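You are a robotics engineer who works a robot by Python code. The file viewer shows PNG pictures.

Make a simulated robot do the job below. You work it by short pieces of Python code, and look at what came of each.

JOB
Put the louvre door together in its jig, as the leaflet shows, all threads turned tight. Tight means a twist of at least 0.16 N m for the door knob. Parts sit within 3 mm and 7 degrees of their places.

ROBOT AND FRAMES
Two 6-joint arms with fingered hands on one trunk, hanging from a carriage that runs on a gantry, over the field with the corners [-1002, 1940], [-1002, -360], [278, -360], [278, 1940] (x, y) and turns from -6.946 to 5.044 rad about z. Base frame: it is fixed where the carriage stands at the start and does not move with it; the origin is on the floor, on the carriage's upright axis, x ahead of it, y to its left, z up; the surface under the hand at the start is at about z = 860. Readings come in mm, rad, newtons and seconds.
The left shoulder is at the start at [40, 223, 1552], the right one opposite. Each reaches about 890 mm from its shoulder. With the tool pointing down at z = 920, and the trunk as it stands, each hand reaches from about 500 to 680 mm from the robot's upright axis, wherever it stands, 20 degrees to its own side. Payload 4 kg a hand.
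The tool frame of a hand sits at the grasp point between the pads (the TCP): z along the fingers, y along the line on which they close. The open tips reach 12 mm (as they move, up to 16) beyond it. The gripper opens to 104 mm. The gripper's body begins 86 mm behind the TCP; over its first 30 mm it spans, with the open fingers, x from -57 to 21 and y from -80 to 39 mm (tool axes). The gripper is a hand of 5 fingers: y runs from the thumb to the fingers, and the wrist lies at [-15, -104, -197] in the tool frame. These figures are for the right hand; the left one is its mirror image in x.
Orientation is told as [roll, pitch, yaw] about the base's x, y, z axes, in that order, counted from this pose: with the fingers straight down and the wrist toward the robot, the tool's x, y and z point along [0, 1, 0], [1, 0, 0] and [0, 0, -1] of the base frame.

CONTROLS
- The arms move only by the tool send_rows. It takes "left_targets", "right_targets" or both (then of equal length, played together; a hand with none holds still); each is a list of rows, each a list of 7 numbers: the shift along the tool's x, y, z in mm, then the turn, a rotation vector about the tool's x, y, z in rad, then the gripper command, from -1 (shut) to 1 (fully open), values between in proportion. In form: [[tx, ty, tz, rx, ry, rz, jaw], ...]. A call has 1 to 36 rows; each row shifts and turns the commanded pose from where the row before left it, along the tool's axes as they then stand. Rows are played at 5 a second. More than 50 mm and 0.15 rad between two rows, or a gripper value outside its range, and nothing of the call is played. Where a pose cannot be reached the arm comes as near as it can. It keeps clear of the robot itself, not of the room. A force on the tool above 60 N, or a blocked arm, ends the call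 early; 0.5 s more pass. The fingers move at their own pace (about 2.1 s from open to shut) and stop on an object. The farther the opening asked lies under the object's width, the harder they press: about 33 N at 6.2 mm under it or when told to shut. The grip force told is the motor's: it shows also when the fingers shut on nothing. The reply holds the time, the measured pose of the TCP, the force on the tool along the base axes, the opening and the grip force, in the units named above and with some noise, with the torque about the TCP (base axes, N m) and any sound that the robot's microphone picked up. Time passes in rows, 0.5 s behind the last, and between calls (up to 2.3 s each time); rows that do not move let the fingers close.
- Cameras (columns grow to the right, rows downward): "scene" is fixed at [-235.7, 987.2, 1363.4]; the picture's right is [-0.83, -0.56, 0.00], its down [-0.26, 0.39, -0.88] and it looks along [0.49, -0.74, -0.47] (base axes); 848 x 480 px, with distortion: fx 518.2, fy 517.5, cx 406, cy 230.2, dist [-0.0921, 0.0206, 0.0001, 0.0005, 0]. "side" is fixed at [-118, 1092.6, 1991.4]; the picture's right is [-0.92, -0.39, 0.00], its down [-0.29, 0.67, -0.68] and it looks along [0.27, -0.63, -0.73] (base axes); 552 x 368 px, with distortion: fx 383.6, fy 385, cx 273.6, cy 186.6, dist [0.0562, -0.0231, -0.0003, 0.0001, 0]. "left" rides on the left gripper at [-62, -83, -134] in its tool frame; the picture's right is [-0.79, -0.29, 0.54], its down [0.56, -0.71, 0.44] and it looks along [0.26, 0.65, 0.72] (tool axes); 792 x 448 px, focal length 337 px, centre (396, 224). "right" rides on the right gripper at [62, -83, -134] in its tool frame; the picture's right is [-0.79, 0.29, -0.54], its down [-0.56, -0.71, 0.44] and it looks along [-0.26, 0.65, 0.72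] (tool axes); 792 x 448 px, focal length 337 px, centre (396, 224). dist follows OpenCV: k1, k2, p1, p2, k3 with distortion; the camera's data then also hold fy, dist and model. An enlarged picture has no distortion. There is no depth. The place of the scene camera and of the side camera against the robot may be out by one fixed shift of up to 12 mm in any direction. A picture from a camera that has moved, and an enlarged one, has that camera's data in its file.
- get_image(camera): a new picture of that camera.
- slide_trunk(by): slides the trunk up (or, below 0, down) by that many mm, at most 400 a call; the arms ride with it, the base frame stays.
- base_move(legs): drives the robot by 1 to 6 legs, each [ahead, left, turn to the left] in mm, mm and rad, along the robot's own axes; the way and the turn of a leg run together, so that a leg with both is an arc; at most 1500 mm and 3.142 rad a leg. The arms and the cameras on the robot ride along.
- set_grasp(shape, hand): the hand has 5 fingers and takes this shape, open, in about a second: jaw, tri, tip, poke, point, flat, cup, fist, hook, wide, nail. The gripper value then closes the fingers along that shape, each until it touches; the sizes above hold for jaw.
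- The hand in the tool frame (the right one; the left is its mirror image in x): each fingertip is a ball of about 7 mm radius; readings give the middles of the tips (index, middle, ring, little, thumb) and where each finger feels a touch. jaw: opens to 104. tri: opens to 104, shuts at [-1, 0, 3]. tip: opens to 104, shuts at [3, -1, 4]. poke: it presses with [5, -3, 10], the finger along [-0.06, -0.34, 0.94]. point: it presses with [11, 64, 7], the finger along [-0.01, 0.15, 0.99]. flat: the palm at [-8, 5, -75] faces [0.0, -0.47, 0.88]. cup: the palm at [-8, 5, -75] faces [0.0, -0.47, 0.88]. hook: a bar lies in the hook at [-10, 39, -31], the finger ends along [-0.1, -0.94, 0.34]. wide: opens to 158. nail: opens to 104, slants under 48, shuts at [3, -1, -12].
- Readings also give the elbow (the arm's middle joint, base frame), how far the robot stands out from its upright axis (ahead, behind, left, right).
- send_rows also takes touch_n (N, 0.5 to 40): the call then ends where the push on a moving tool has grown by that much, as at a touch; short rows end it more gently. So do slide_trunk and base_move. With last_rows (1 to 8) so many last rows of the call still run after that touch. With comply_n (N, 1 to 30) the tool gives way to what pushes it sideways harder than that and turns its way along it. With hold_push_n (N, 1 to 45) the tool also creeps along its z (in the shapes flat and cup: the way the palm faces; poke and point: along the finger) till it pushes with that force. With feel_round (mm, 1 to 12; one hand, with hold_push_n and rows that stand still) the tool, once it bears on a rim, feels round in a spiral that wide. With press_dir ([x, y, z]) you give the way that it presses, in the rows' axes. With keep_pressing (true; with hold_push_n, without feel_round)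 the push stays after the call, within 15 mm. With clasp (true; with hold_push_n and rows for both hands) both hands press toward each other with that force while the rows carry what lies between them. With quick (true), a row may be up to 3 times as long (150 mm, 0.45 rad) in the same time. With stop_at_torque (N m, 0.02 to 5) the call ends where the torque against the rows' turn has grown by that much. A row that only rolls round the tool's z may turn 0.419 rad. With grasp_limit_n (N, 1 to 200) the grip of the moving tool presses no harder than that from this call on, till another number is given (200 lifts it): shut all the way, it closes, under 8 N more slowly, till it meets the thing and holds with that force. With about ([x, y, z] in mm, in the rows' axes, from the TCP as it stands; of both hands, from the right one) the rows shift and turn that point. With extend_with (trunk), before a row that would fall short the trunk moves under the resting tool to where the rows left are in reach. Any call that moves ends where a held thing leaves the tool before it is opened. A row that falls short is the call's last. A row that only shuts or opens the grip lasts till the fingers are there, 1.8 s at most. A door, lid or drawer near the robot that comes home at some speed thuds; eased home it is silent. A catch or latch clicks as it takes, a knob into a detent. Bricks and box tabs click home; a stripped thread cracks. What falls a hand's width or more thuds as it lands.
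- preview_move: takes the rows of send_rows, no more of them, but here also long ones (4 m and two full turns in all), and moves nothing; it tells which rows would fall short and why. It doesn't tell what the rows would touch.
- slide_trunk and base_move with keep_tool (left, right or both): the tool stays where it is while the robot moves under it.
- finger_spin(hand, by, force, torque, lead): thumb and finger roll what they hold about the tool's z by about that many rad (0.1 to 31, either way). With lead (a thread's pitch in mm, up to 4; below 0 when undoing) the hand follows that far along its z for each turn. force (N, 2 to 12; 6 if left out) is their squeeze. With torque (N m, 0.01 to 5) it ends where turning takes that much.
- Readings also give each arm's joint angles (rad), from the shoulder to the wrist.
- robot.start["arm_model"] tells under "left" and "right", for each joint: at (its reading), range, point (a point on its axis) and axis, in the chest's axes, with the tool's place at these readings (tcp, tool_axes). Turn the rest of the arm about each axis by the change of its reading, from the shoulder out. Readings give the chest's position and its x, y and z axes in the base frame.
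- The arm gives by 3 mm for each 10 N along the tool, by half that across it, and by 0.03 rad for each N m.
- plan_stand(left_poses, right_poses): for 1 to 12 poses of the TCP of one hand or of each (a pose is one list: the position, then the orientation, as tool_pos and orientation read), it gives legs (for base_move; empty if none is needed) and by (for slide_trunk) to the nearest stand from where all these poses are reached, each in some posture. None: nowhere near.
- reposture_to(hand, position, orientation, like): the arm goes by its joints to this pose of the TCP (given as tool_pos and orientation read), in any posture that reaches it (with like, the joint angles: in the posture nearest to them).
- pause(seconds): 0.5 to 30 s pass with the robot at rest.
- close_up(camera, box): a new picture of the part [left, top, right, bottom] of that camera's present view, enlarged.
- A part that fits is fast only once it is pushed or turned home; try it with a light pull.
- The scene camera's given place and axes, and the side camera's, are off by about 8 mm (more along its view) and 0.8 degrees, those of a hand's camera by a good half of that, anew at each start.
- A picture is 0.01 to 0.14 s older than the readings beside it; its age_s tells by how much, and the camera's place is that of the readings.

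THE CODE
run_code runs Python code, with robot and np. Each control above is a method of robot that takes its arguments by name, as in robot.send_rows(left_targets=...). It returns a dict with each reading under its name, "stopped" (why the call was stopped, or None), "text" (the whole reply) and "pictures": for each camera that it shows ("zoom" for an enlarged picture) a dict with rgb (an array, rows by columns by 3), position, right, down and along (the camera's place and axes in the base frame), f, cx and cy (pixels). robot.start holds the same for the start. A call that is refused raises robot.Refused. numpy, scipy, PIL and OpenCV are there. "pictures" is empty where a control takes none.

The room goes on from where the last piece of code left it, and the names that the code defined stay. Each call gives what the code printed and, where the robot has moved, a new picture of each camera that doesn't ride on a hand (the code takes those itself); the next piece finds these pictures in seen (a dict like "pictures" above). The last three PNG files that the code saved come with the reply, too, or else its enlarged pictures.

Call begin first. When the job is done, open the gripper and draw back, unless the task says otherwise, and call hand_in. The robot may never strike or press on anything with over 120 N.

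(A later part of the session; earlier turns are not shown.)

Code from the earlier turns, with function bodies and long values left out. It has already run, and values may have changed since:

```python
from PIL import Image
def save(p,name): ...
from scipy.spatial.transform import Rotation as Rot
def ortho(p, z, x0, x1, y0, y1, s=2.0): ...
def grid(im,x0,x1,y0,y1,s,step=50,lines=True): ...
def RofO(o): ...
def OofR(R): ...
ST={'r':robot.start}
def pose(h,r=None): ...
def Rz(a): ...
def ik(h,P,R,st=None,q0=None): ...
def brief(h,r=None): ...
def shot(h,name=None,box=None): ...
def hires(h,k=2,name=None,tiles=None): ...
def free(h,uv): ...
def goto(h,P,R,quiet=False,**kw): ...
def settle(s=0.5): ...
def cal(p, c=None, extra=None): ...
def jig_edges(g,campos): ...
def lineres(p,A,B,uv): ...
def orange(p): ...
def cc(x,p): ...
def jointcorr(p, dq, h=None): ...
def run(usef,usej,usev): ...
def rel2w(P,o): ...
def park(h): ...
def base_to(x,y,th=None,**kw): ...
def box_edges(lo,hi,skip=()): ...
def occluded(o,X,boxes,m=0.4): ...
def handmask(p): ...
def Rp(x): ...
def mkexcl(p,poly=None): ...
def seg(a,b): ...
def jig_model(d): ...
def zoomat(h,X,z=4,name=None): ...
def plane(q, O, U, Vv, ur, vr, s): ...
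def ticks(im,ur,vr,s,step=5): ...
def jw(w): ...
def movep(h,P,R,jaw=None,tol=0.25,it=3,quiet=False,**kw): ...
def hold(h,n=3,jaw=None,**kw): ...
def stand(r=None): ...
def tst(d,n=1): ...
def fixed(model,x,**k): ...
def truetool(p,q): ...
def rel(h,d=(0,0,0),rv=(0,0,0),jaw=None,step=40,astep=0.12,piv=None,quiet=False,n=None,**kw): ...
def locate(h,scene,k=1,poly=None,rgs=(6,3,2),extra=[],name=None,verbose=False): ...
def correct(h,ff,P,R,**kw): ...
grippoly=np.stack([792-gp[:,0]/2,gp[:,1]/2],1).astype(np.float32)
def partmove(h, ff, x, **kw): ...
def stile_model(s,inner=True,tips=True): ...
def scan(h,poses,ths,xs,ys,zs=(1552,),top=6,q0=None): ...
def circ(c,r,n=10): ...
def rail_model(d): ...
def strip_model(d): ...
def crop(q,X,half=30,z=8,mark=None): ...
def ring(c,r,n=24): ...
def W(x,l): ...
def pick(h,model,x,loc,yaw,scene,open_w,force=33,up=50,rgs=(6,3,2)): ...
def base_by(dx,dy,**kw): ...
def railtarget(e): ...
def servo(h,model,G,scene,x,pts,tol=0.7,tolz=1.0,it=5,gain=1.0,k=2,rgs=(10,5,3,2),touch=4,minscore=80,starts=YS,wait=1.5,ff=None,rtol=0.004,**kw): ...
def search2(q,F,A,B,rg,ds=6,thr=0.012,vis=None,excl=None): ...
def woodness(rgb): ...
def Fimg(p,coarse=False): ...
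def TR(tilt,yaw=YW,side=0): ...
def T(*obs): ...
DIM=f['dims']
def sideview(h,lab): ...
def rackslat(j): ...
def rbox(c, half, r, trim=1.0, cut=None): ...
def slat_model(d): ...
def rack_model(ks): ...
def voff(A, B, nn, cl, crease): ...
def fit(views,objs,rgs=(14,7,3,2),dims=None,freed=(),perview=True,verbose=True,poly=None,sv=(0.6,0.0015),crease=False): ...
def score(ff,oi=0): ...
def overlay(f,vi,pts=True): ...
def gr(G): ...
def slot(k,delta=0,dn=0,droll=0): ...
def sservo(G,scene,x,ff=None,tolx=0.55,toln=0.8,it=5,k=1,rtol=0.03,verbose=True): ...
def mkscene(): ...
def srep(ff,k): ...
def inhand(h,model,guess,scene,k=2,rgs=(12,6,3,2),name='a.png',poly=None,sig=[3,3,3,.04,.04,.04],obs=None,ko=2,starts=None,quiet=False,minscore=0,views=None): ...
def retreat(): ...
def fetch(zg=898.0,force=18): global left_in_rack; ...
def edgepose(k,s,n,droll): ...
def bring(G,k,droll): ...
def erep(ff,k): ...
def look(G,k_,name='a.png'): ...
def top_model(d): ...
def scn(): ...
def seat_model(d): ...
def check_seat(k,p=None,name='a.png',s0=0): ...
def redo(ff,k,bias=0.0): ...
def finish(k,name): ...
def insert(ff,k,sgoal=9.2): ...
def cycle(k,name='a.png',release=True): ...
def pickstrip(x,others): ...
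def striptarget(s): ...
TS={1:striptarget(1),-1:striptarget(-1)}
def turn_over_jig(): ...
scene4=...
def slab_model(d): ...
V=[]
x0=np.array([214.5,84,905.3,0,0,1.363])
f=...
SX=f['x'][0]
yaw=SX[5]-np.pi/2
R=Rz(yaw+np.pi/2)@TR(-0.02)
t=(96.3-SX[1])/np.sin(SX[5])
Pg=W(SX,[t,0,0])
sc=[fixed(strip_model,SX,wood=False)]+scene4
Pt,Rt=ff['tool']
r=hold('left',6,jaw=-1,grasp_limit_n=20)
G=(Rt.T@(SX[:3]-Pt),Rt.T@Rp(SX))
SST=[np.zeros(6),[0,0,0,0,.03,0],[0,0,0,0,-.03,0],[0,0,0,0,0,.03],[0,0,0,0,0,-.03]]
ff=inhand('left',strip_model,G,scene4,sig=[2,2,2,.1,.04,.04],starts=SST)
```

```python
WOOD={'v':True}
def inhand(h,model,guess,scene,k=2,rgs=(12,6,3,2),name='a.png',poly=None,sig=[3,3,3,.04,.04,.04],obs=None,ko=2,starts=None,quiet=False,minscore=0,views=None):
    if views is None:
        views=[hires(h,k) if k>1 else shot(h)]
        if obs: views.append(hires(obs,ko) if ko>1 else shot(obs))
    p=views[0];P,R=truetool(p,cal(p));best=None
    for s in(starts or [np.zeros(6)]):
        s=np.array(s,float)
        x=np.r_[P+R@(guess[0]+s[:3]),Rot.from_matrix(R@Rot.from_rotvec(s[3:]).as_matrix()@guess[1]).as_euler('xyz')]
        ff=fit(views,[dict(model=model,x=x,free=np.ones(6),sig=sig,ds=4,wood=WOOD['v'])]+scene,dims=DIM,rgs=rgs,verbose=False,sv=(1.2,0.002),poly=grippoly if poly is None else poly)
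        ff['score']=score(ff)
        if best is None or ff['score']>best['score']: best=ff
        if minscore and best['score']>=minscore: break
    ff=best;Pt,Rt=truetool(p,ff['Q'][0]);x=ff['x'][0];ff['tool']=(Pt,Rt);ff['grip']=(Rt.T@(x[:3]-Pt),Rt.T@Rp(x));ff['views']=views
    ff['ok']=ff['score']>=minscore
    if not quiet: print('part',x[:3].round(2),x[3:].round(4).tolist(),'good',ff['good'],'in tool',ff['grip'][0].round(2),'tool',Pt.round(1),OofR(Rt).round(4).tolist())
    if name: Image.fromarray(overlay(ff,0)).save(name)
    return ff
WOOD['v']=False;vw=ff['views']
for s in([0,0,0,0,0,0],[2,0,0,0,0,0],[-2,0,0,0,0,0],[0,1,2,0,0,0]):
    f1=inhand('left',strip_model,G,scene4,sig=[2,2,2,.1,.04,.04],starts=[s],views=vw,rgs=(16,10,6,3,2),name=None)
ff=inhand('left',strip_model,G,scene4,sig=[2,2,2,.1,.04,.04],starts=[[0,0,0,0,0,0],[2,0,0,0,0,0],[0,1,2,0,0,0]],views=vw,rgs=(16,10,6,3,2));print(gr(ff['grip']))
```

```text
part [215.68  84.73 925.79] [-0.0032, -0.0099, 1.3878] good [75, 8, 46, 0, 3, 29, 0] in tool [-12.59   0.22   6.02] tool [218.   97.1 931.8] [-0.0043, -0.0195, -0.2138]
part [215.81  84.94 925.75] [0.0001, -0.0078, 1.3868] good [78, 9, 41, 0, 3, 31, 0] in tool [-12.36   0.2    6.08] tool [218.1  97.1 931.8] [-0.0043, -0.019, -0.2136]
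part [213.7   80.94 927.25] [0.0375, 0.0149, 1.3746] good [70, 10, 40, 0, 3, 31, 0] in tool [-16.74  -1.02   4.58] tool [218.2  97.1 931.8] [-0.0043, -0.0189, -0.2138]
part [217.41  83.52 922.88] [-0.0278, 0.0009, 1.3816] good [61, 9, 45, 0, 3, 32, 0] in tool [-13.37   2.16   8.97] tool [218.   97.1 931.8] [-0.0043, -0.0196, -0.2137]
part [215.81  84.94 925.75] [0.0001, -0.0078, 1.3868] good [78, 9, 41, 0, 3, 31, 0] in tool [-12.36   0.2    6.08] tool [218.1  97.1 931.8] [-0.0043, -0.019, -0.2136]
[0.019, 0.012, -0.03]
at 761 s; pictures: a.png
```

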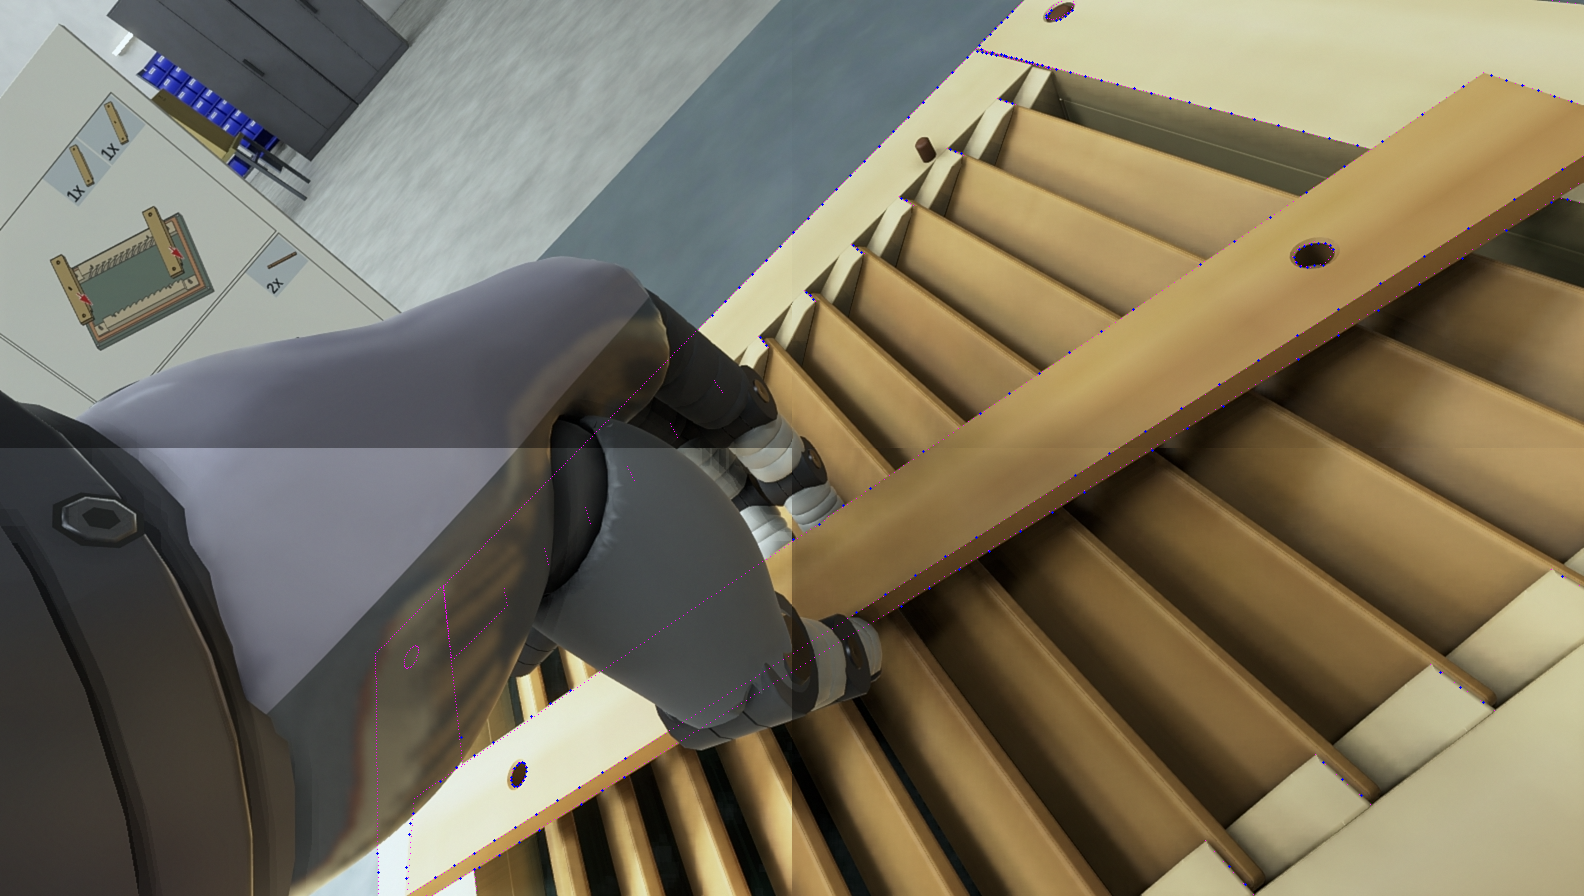

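```python
G=ff['grip'];rel('left',[0,0,8],step=4,quiet=True)
r=rel('left',rv=[0,0,TS[-1][5]-ff['x'][0][5]],astep=0.03);assert not r['stopped'];settle(1)
P,R=pose('left');C=P+R@G[0];base_by(TS[-1][0]-C[0],TS[-1][1]-C[1]);settle(1.5);brief('left');print(ST['r'].get('left_touch'))
st=stand();Pr=np.r_[st[:2],0]+Rz(st[3])@[560,-190,0];Pr[2]=1080;print(Pr,ik('right',Pr,RofO([0.25,0.1,0.1])))
goto('right',Pr,[0.25,0.1,0.1]);settle(1)
SG=[0.7,0.7,0.7,.03,.04,.04]
ff=inhand('left',strip_model,G,scene4,sig=SG,obs='right',rgs=(12,6,3,2),starts=SST[:1]+SST[3:]);print(gr(ff['grip']),ff['sd'][:6]);Image.fromarray(overlay(ff,1)).save('b.png')
```

```text
L t=764 pos [220.3  95.2 941.3] ori [-0.003 -0.021 -0.036] F [-0.1 -0.2 -0.4] T [0.02 0.03 0.01] w 19.3 g 19.4 stop: None []
stand [-252.1   66.9 1552.3   -0.6] None
L t=768 pos [348.5 101.5 941.7] ori [-0.001 -0.019 -0.037] F [-0.14  0.01 -0.84] T [ 0.02 -0.03  0.01] w 19.3 g 19.7 stop: None []
[[-6.8, 11.9, 4.2], [10.8, 12.1, 3.6], None, None, [0.4, -15.9, 3.3]]
[ 103.344 -406.01  1080.   ] (array([ 0.467,  0.036,  0.   ,  1.357,  0.545, -1.519, -0.56 ]), np.float64(9.265054901397332e-14), np.float64(0.4371977635537823))
R t=770 pos [ 102.9 -406.9 1079.9] ori [0.254 0.098 0.099] F [ 0.   0.5 -0.3] T [-0.04  0.01  0.02] w 64.5 g 0.1 stop: None []
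part [346.57  90.39 934.28] [-0.0039, -0.0075, 1.5462] good [152, 53, 72, 120, 0, 199, 0] in tool [-12.48   0.18   5.8 ] tool [346.7 102.9 940. ] [-0.0034, -0.021, -0.0367]
[0.017, 0.011, -0.012] [0.067 0.055 0.066 0.002 0.    0.   ]
at 772 s; pictures: scene, side, a.png, b.png
```

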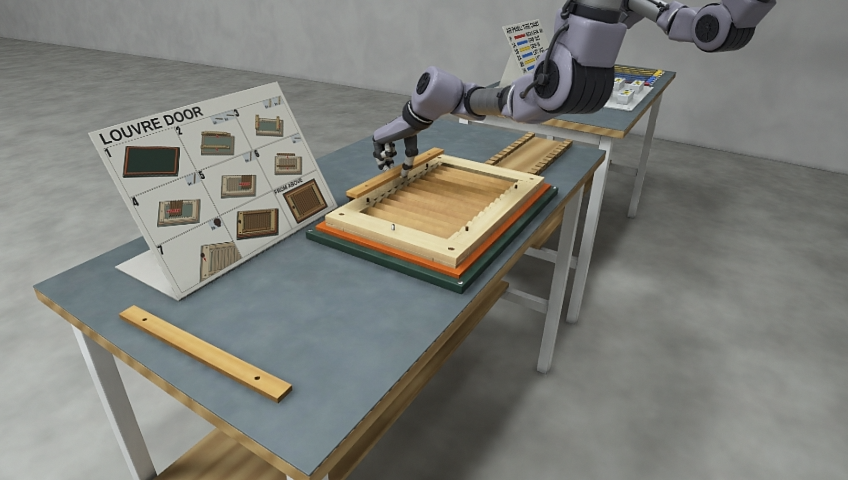

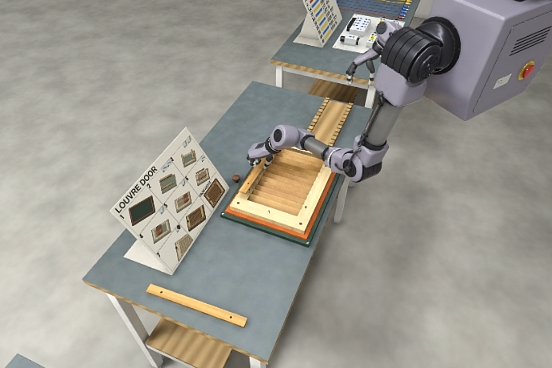

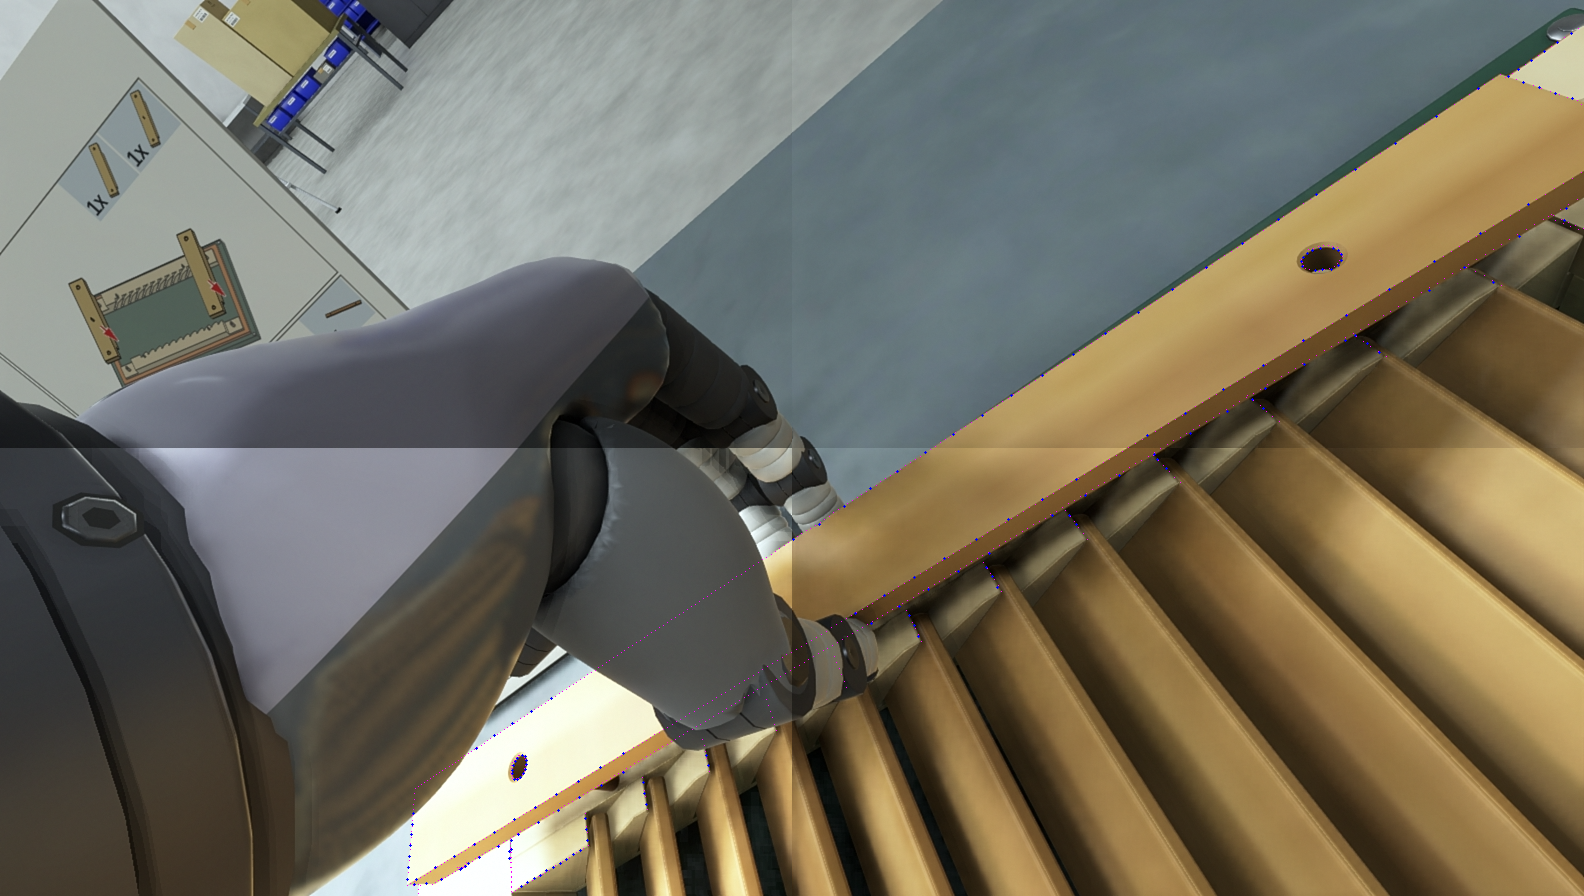

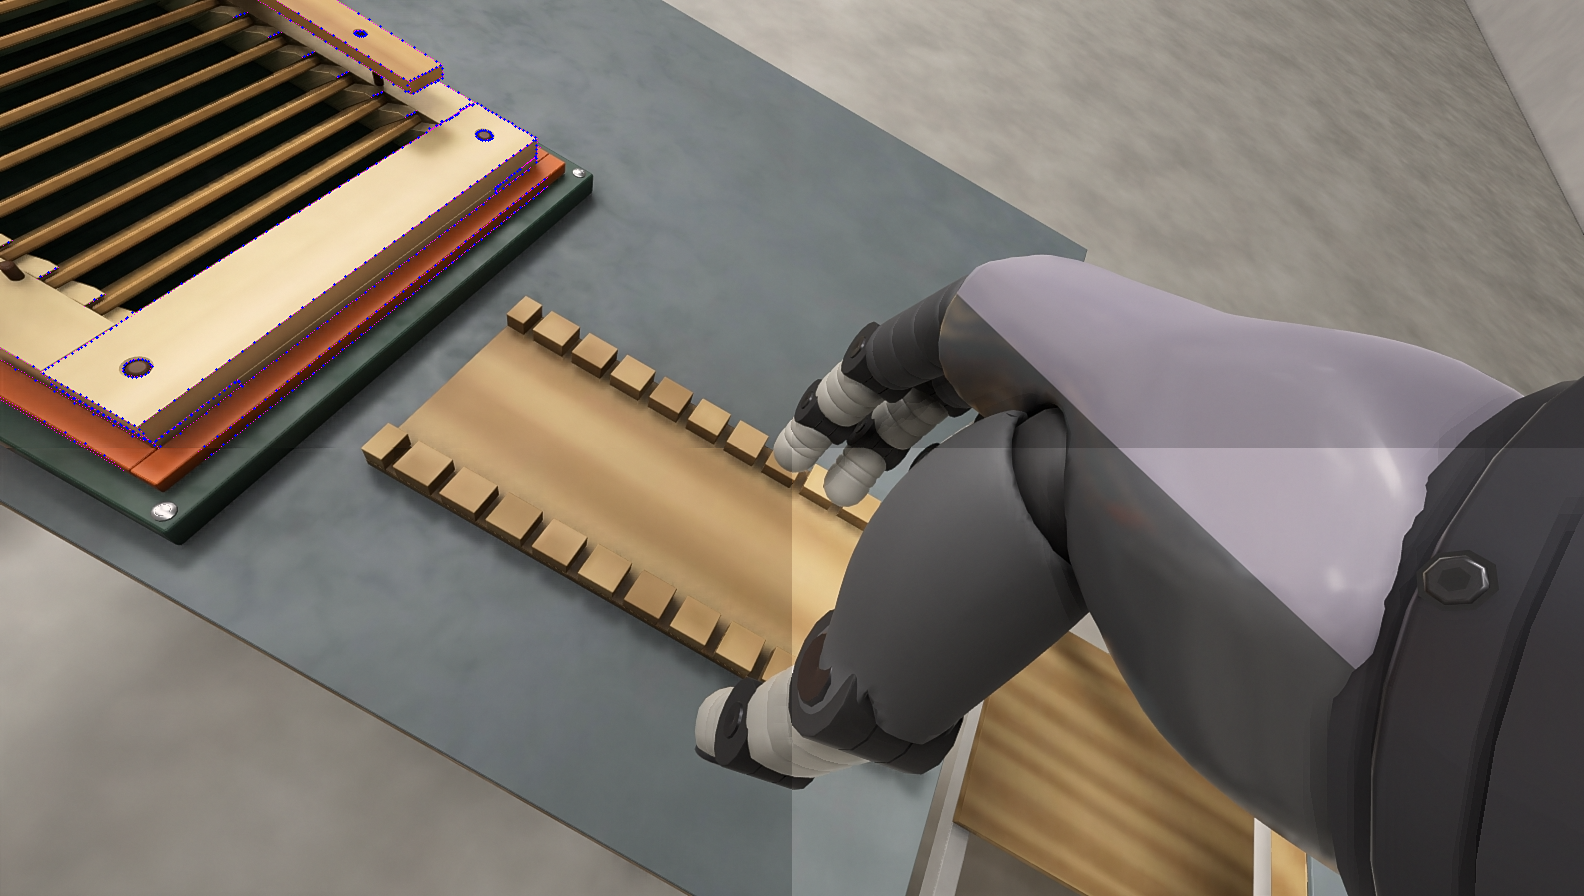

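```python
settle(1)
G=ff['grip']
ff=inhand('left',strip_model,G,scene4,sig=SG,obs='right',starts=SST,minscore=150,rgs=(8,5,3,2))
Image.fromarray(overlay(ff,1)).save('b.png')
print(ff['score'],gr(ff['grip']));brief('left')
```

```text
part [346.57  90.33 934.31] [-0.004, -0.0074, 1.5461] good [152, 54, 74, 121, 0, 193, 0] in tool [-12.51   0.19   5.81] tool [346.7 102.9 940.1] [-0.0036, -0.021, -0.0369]
152 [0.017, 0.011, -0.012]
L t=772 pos [348.5 101.5 941.7] ori [-0.002 -0.018 -0.035] F [-0.28 -0.32 -0.63] T [0.   0.   0.02] w 19.3 g 20.1 stop: None []
at 773 s; pictures: scene, side, a.png, b.png
```

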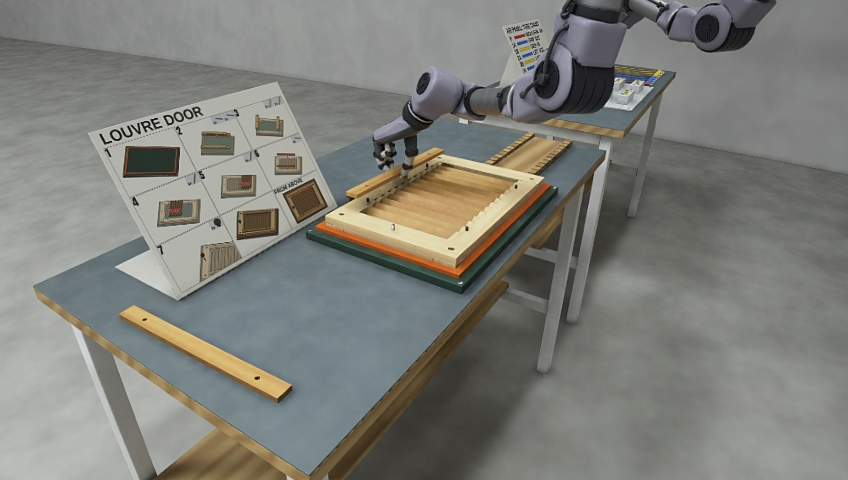

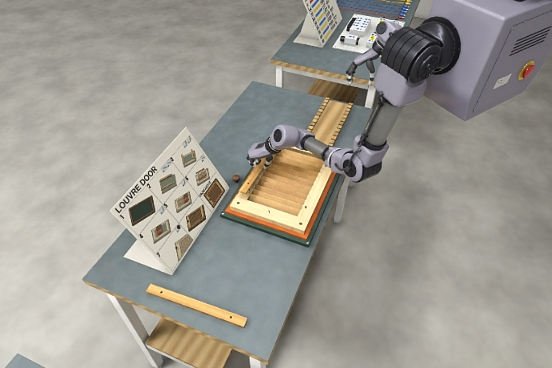

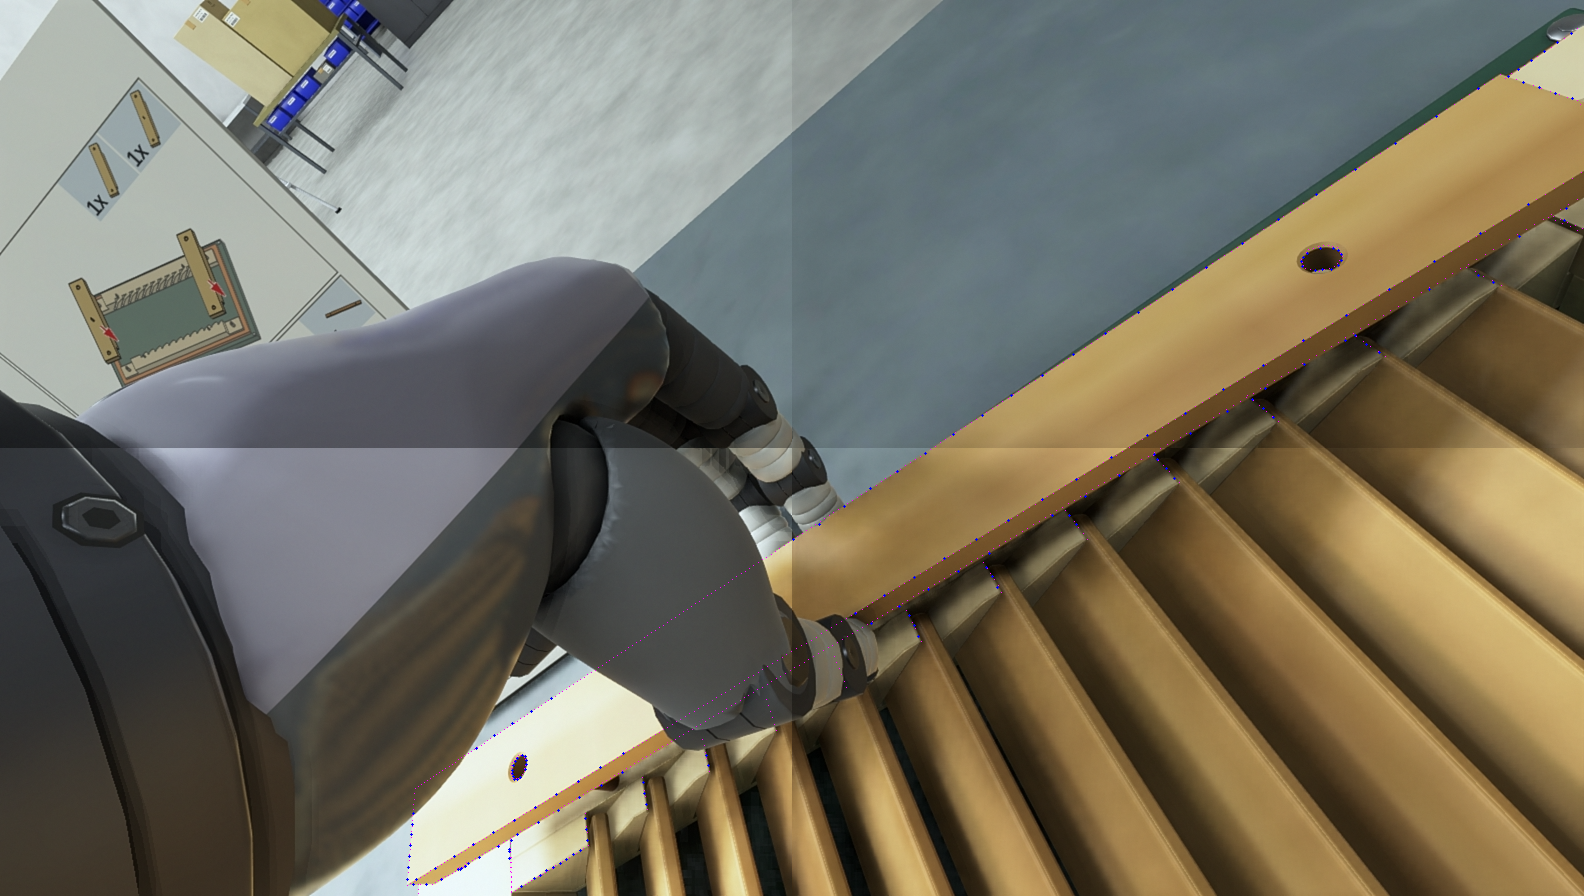

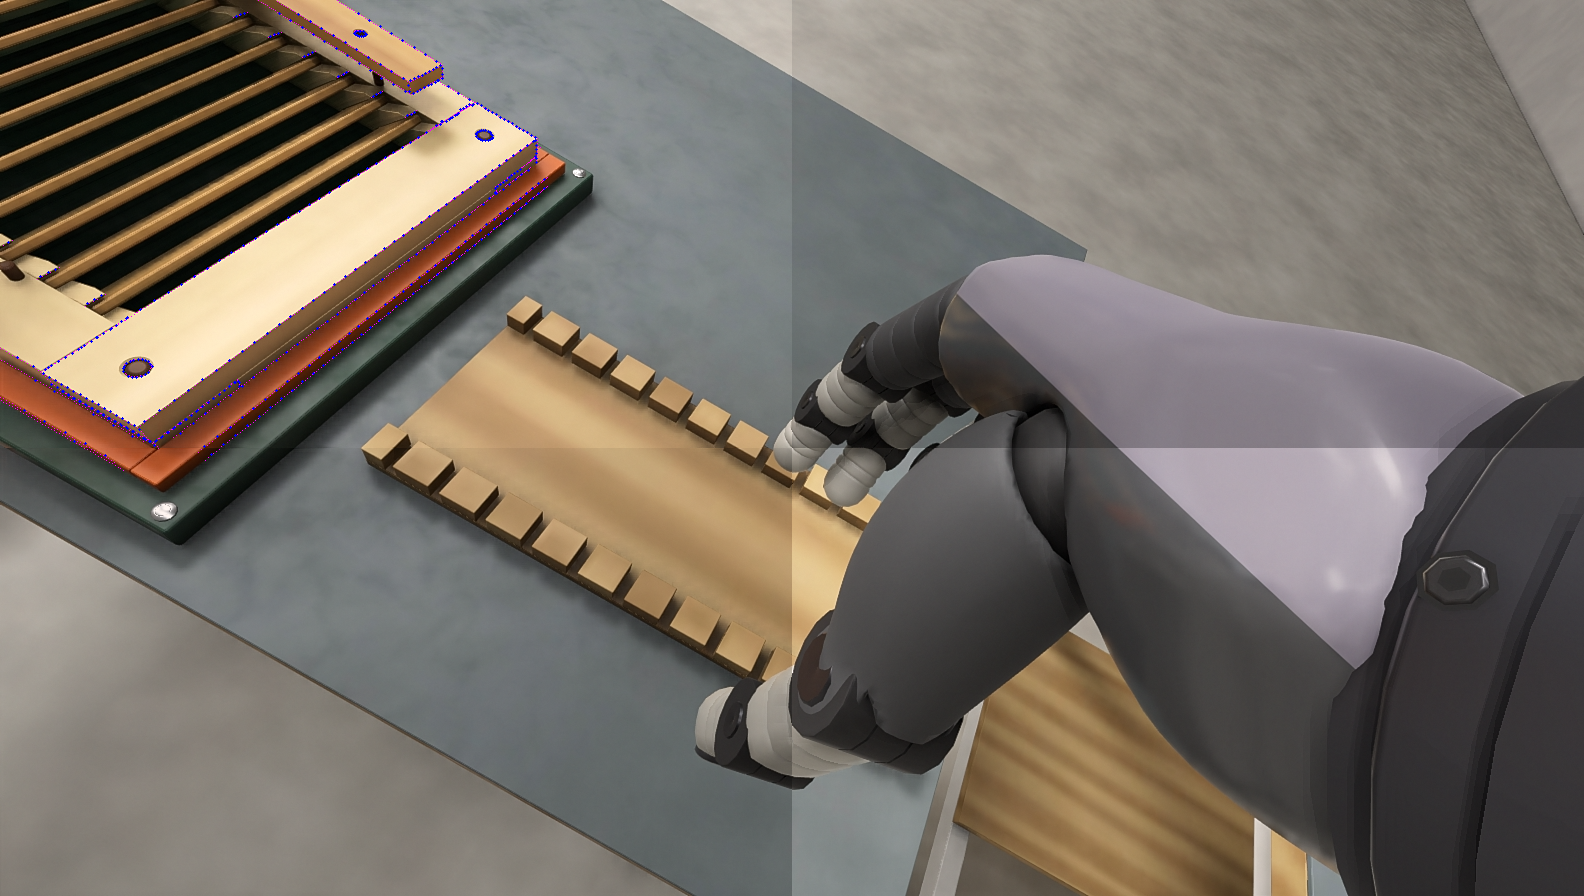

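```python
print({k:v for k,v in DIM.items() if k.startswith('s')})
HP=[[120,0,0],[-120,0,0]]
xt=TS[-1]+[0,0,12,0,0,0]
ff=servo('left',strip_model,ff['grip'],scene4,xt,HP,tol=0.7,tolz=1.0,it=4,minscore=120,starts=SST,ff=ff,rgs=(8,5,3,2),sig=SG,obs='right')
Image.fromarray(overlay(ff,1)).save('b.png');brief('left')
```

```text
{'sL': 336, 'sW': 28, 'sH': 8.1, 'ss': 239.7, 'so': 0, 'sd': 6.5}
0 err [[1.5, 1.3, 17.1], [-4.3, 1.4, 15.3]] rot [7.0, -4.0, -24.0] tool [-4.0, -21.0, -37.0] sc 152
1 err [[0.3, 0.7, -0.7], [-0.9, 0.7, -0.6]] rot [-0.0, 5.0, -5.0] tool [-9.0, -17.0, -17.0] sc 158
2 err [[-0.8, -0.6, -0.5], [-0.0, -0.6, -0.2]] rot [-1.0, 8.0, 3.0] tool [-8.0, -17.0, -8.0] sc 154
3 err [[0.9, 1.1, -3.1], [-1.3, 1.2, 4.3]] rot [-31.0, 12.0, -9.0] tool [-6.0, -18.0, -7.0] sc 153
4 err [[-1.2, -0.2, 1.7], [-0.3, -0.2, -2.9]] rot [19.0, -7.0, 4.0] tool [25.0, -33.0, 1.0] sc 157
L t=783 pos [348.6  98.7 925.3] ori [ 0.025 -0.035 -0.001] F [ 0.03 -0.13 -0.59] T [ 0.05 -0.04 -0.04] w 18.7 g 20.0 stop: None []
at 783 s; pictures: scene, side, a.png, b.png
```

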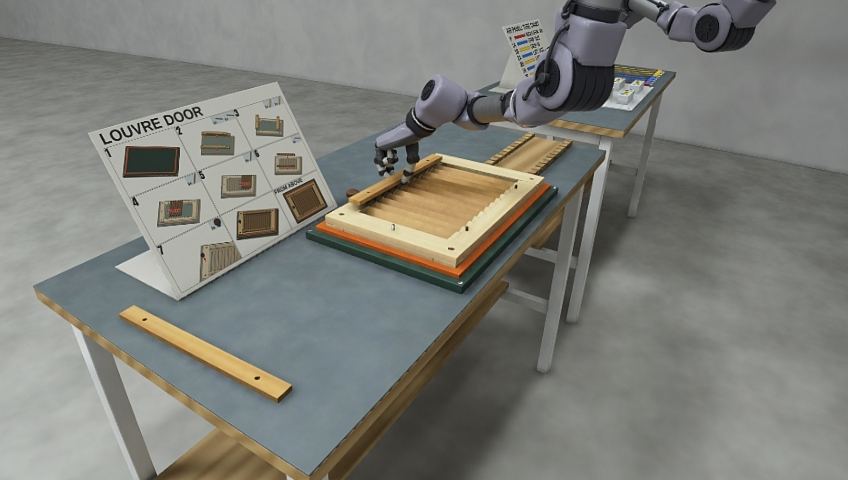

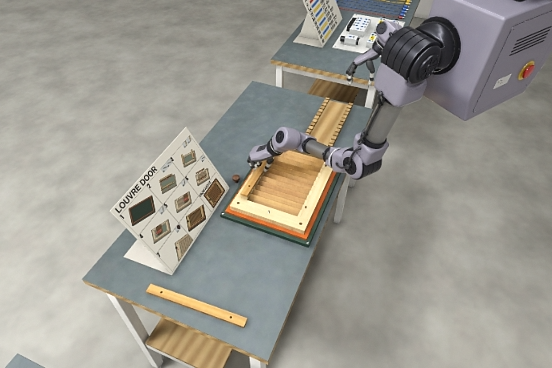

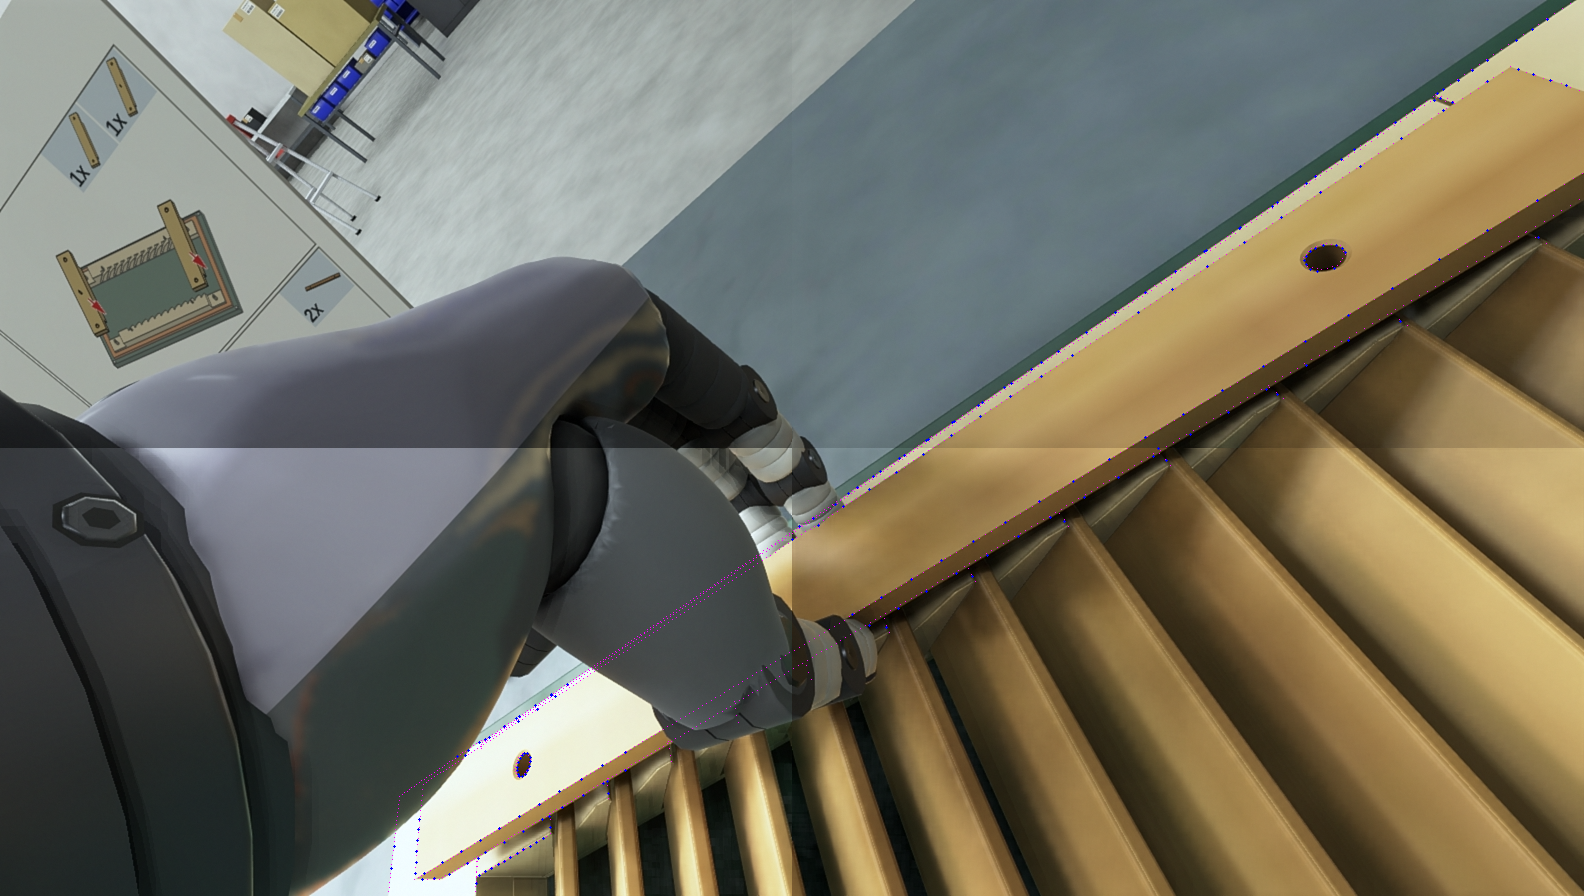

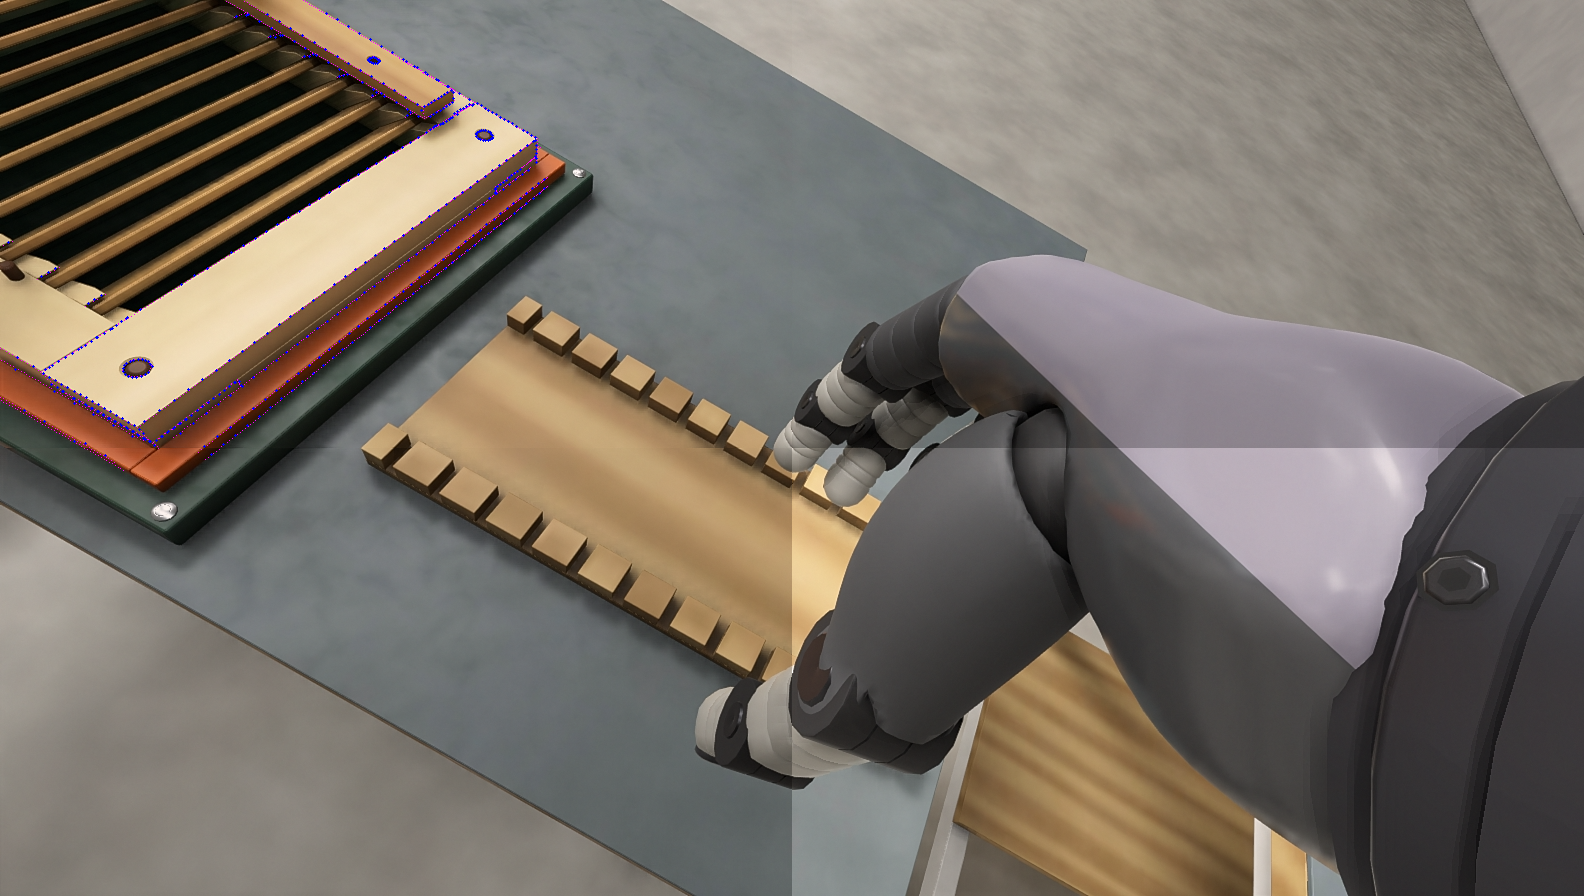

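```python
vs=ff['views']
print(ff['grip'][0],gr(ff['grip']))
best=None
for s in [[0,0,0,0,a,b] for a in (0,0.02,-0.02,0.04,-0.04) for b in (0,)]:
    f2=inhand('left',strip_model,G,scene4,sig=SG,starts=[s],rgs=(8,5,3,2),views=vs,name=None)
    print(s,f2['score'],gr(f2['grip']))
    if best is None or f2['score']>best['score']: best=f2
ff=best
Image.fromarray(overlay(ff,0)).save('a.png');Image.fromarray(overlay(ff,1)[:300,100:700]).resize((1500,750)).save('b.png')
```

```text
[-12.113  -0.04    5.714] [0.027, -0.006, -0.002]
part [347.25  88.68 917.5 ] [-0.0083, -0.0177, 1.5732] good [155, 53, 77, 117, 6, 202, 0] in tool [-12.19   0.08   5.93] tool [347.  100.7 923.7] [0.0244, -0.0334, 0.0]
[0, 0, 0, 0, 0, 0] 155 [0.025, -0.007, -0.002]
part [346.33  89.22 919.14] [-0.0015, -0.0334, 1.5819] good [135, 54, 78, 120, 5, 200, 0] in tool [-11.61  -1.07   3.85] tool [347.3 100.7 923.3] [0.0253, -0.0333, 0.0008]
[0, 0, 0, 0, 0.02, 0] 135 [0.032, 0.008, -0.009]
part [347.29  88.67 917.48] [-0.0086, -0.0181, 1.5734] good [150, 52, 76, 118, 5, 203, 0] in tool [-12.21   0.08   5.91] tool [347.  100.7 923.7] [0.0245, -0.0331, 0.0002]
[0, 0, 0, 0, -0.02, 0] 150 [0.025, -0.006, -0.002]
part [346.8   87.22 918.61] [-0.0089, -0.065, 1.5993] good [94, 51, 81, 121, 6, 201, 0] in tool [-13.64  -0.62   4.42] tool [347.3 100.7 923.4] [0.0254, -0.0323, 0.0011]
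[0, 0, 0, 0, 0.04, 0] 94 [0.025, 0.04, -0.026]
part [349.42  88.87 917.64] [-0.0925, -0.0169, 1.5854] good [57, 47, 76, 118, 5, 204, 0] in tool [-12.03   2.37   5.95] tool [346.8 100.8 923.8] [0.024, -0.0339, -0.0003]
[0, 0, 0, 0, -0.04, 0] 57 [-0.058, -0.006, -0.014]
at 783 s; pictures: a.png, b.png
```

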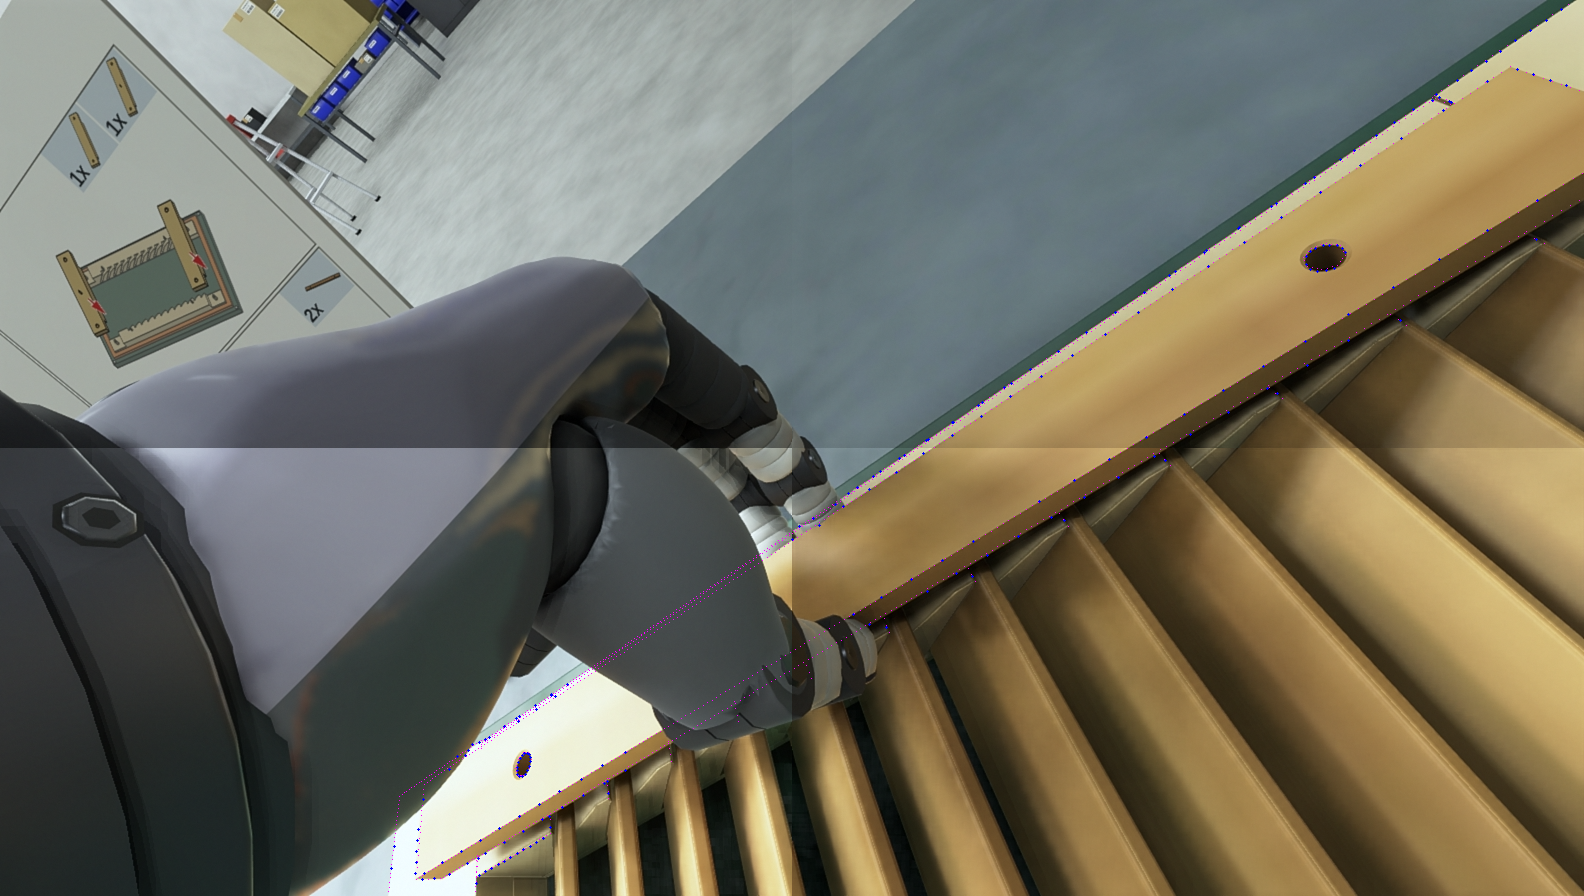

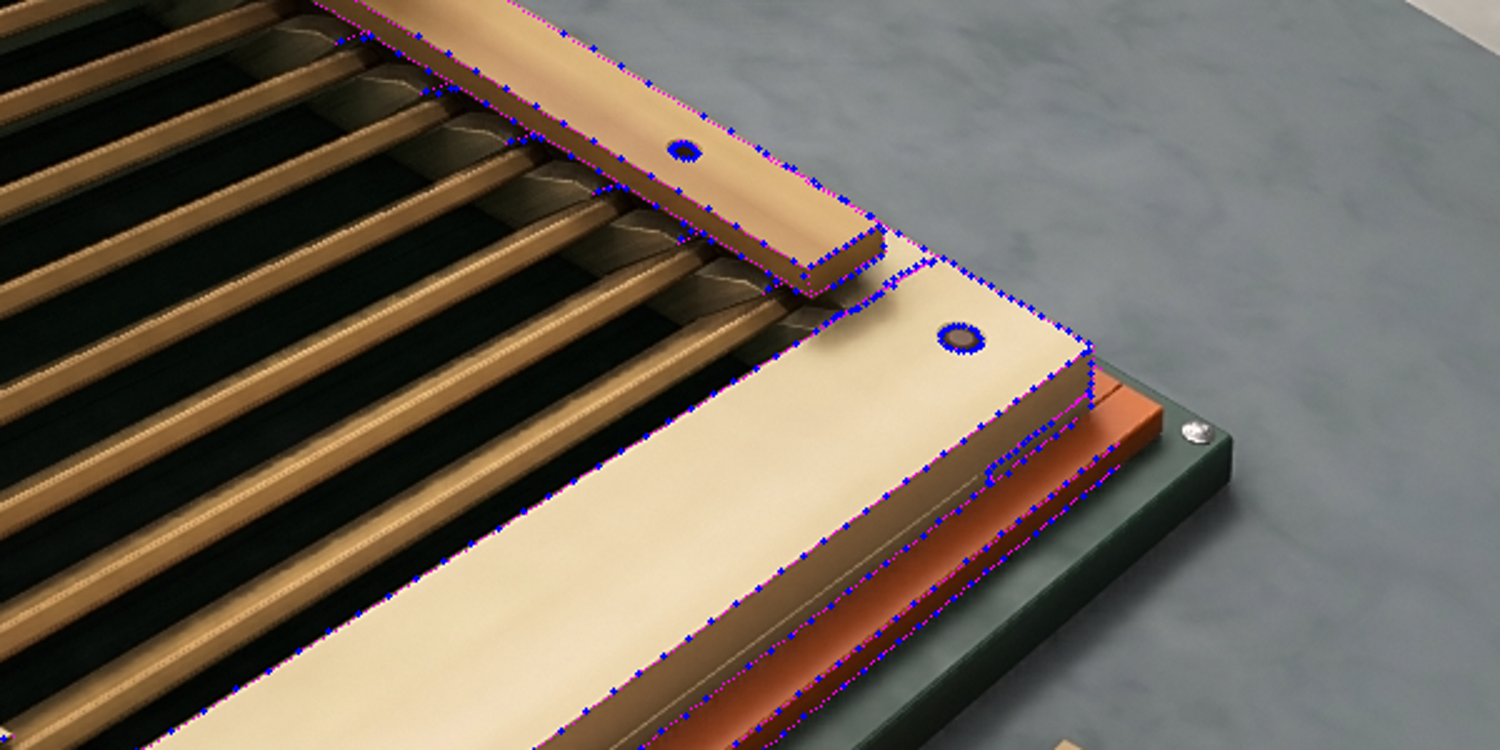

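```python
settle(2)
ff=servo('left',strip_model,ff['grip'],scene4,xt,HP,tol=0.8,tolz=1.2,it=3,minscore=120,starts=SST,rgs=(8,5,3,2),sig=SG,obs='right',wait=3,gain=0.8)
print(ff['grip'][0],gr(ff['grip']));brief('left')
```

```text
0 err [[-1.1, -0.4, 1.5], [-0.3, -0.3, -2.8]] rot [18.0, -8.0, 3.0] tool [24.0, -33.0, 0.0] sc 153
1 err [[-3.3, -1.0, 2.0], [2.2, -0.9, -0.9]] rot [12.0, -5.0, 23.0] tool [7.0, -25.0, 1.0] sc 150
2 err [[3.2, -0.1, -0.1], [-2.7, -0.0, 0.2]] rot [-1.0, 0.0, -24.0] tool [-5.0, -23.0, -22.0] sc 158
3 err [[-0.4, -0.1, -0.1], [1.0, -0.1, 0.3]] rot [-2.0, 5.0, 6.0] tool [-4.0, -21.0, 1.0] sc 151
[-12.187   0.05    6.011] [0.026, 0.002, -0.005]
L t=797 pos [349.3 100.5 926.1] ori [-0.005 -0.023  0.001] F [-0.06  0.21 -0.63] T [ 0.01  0.02 -0.02] w 18.9 g 20.0 stop: None []
at 797 s; pictures: scene, side, a.png
```

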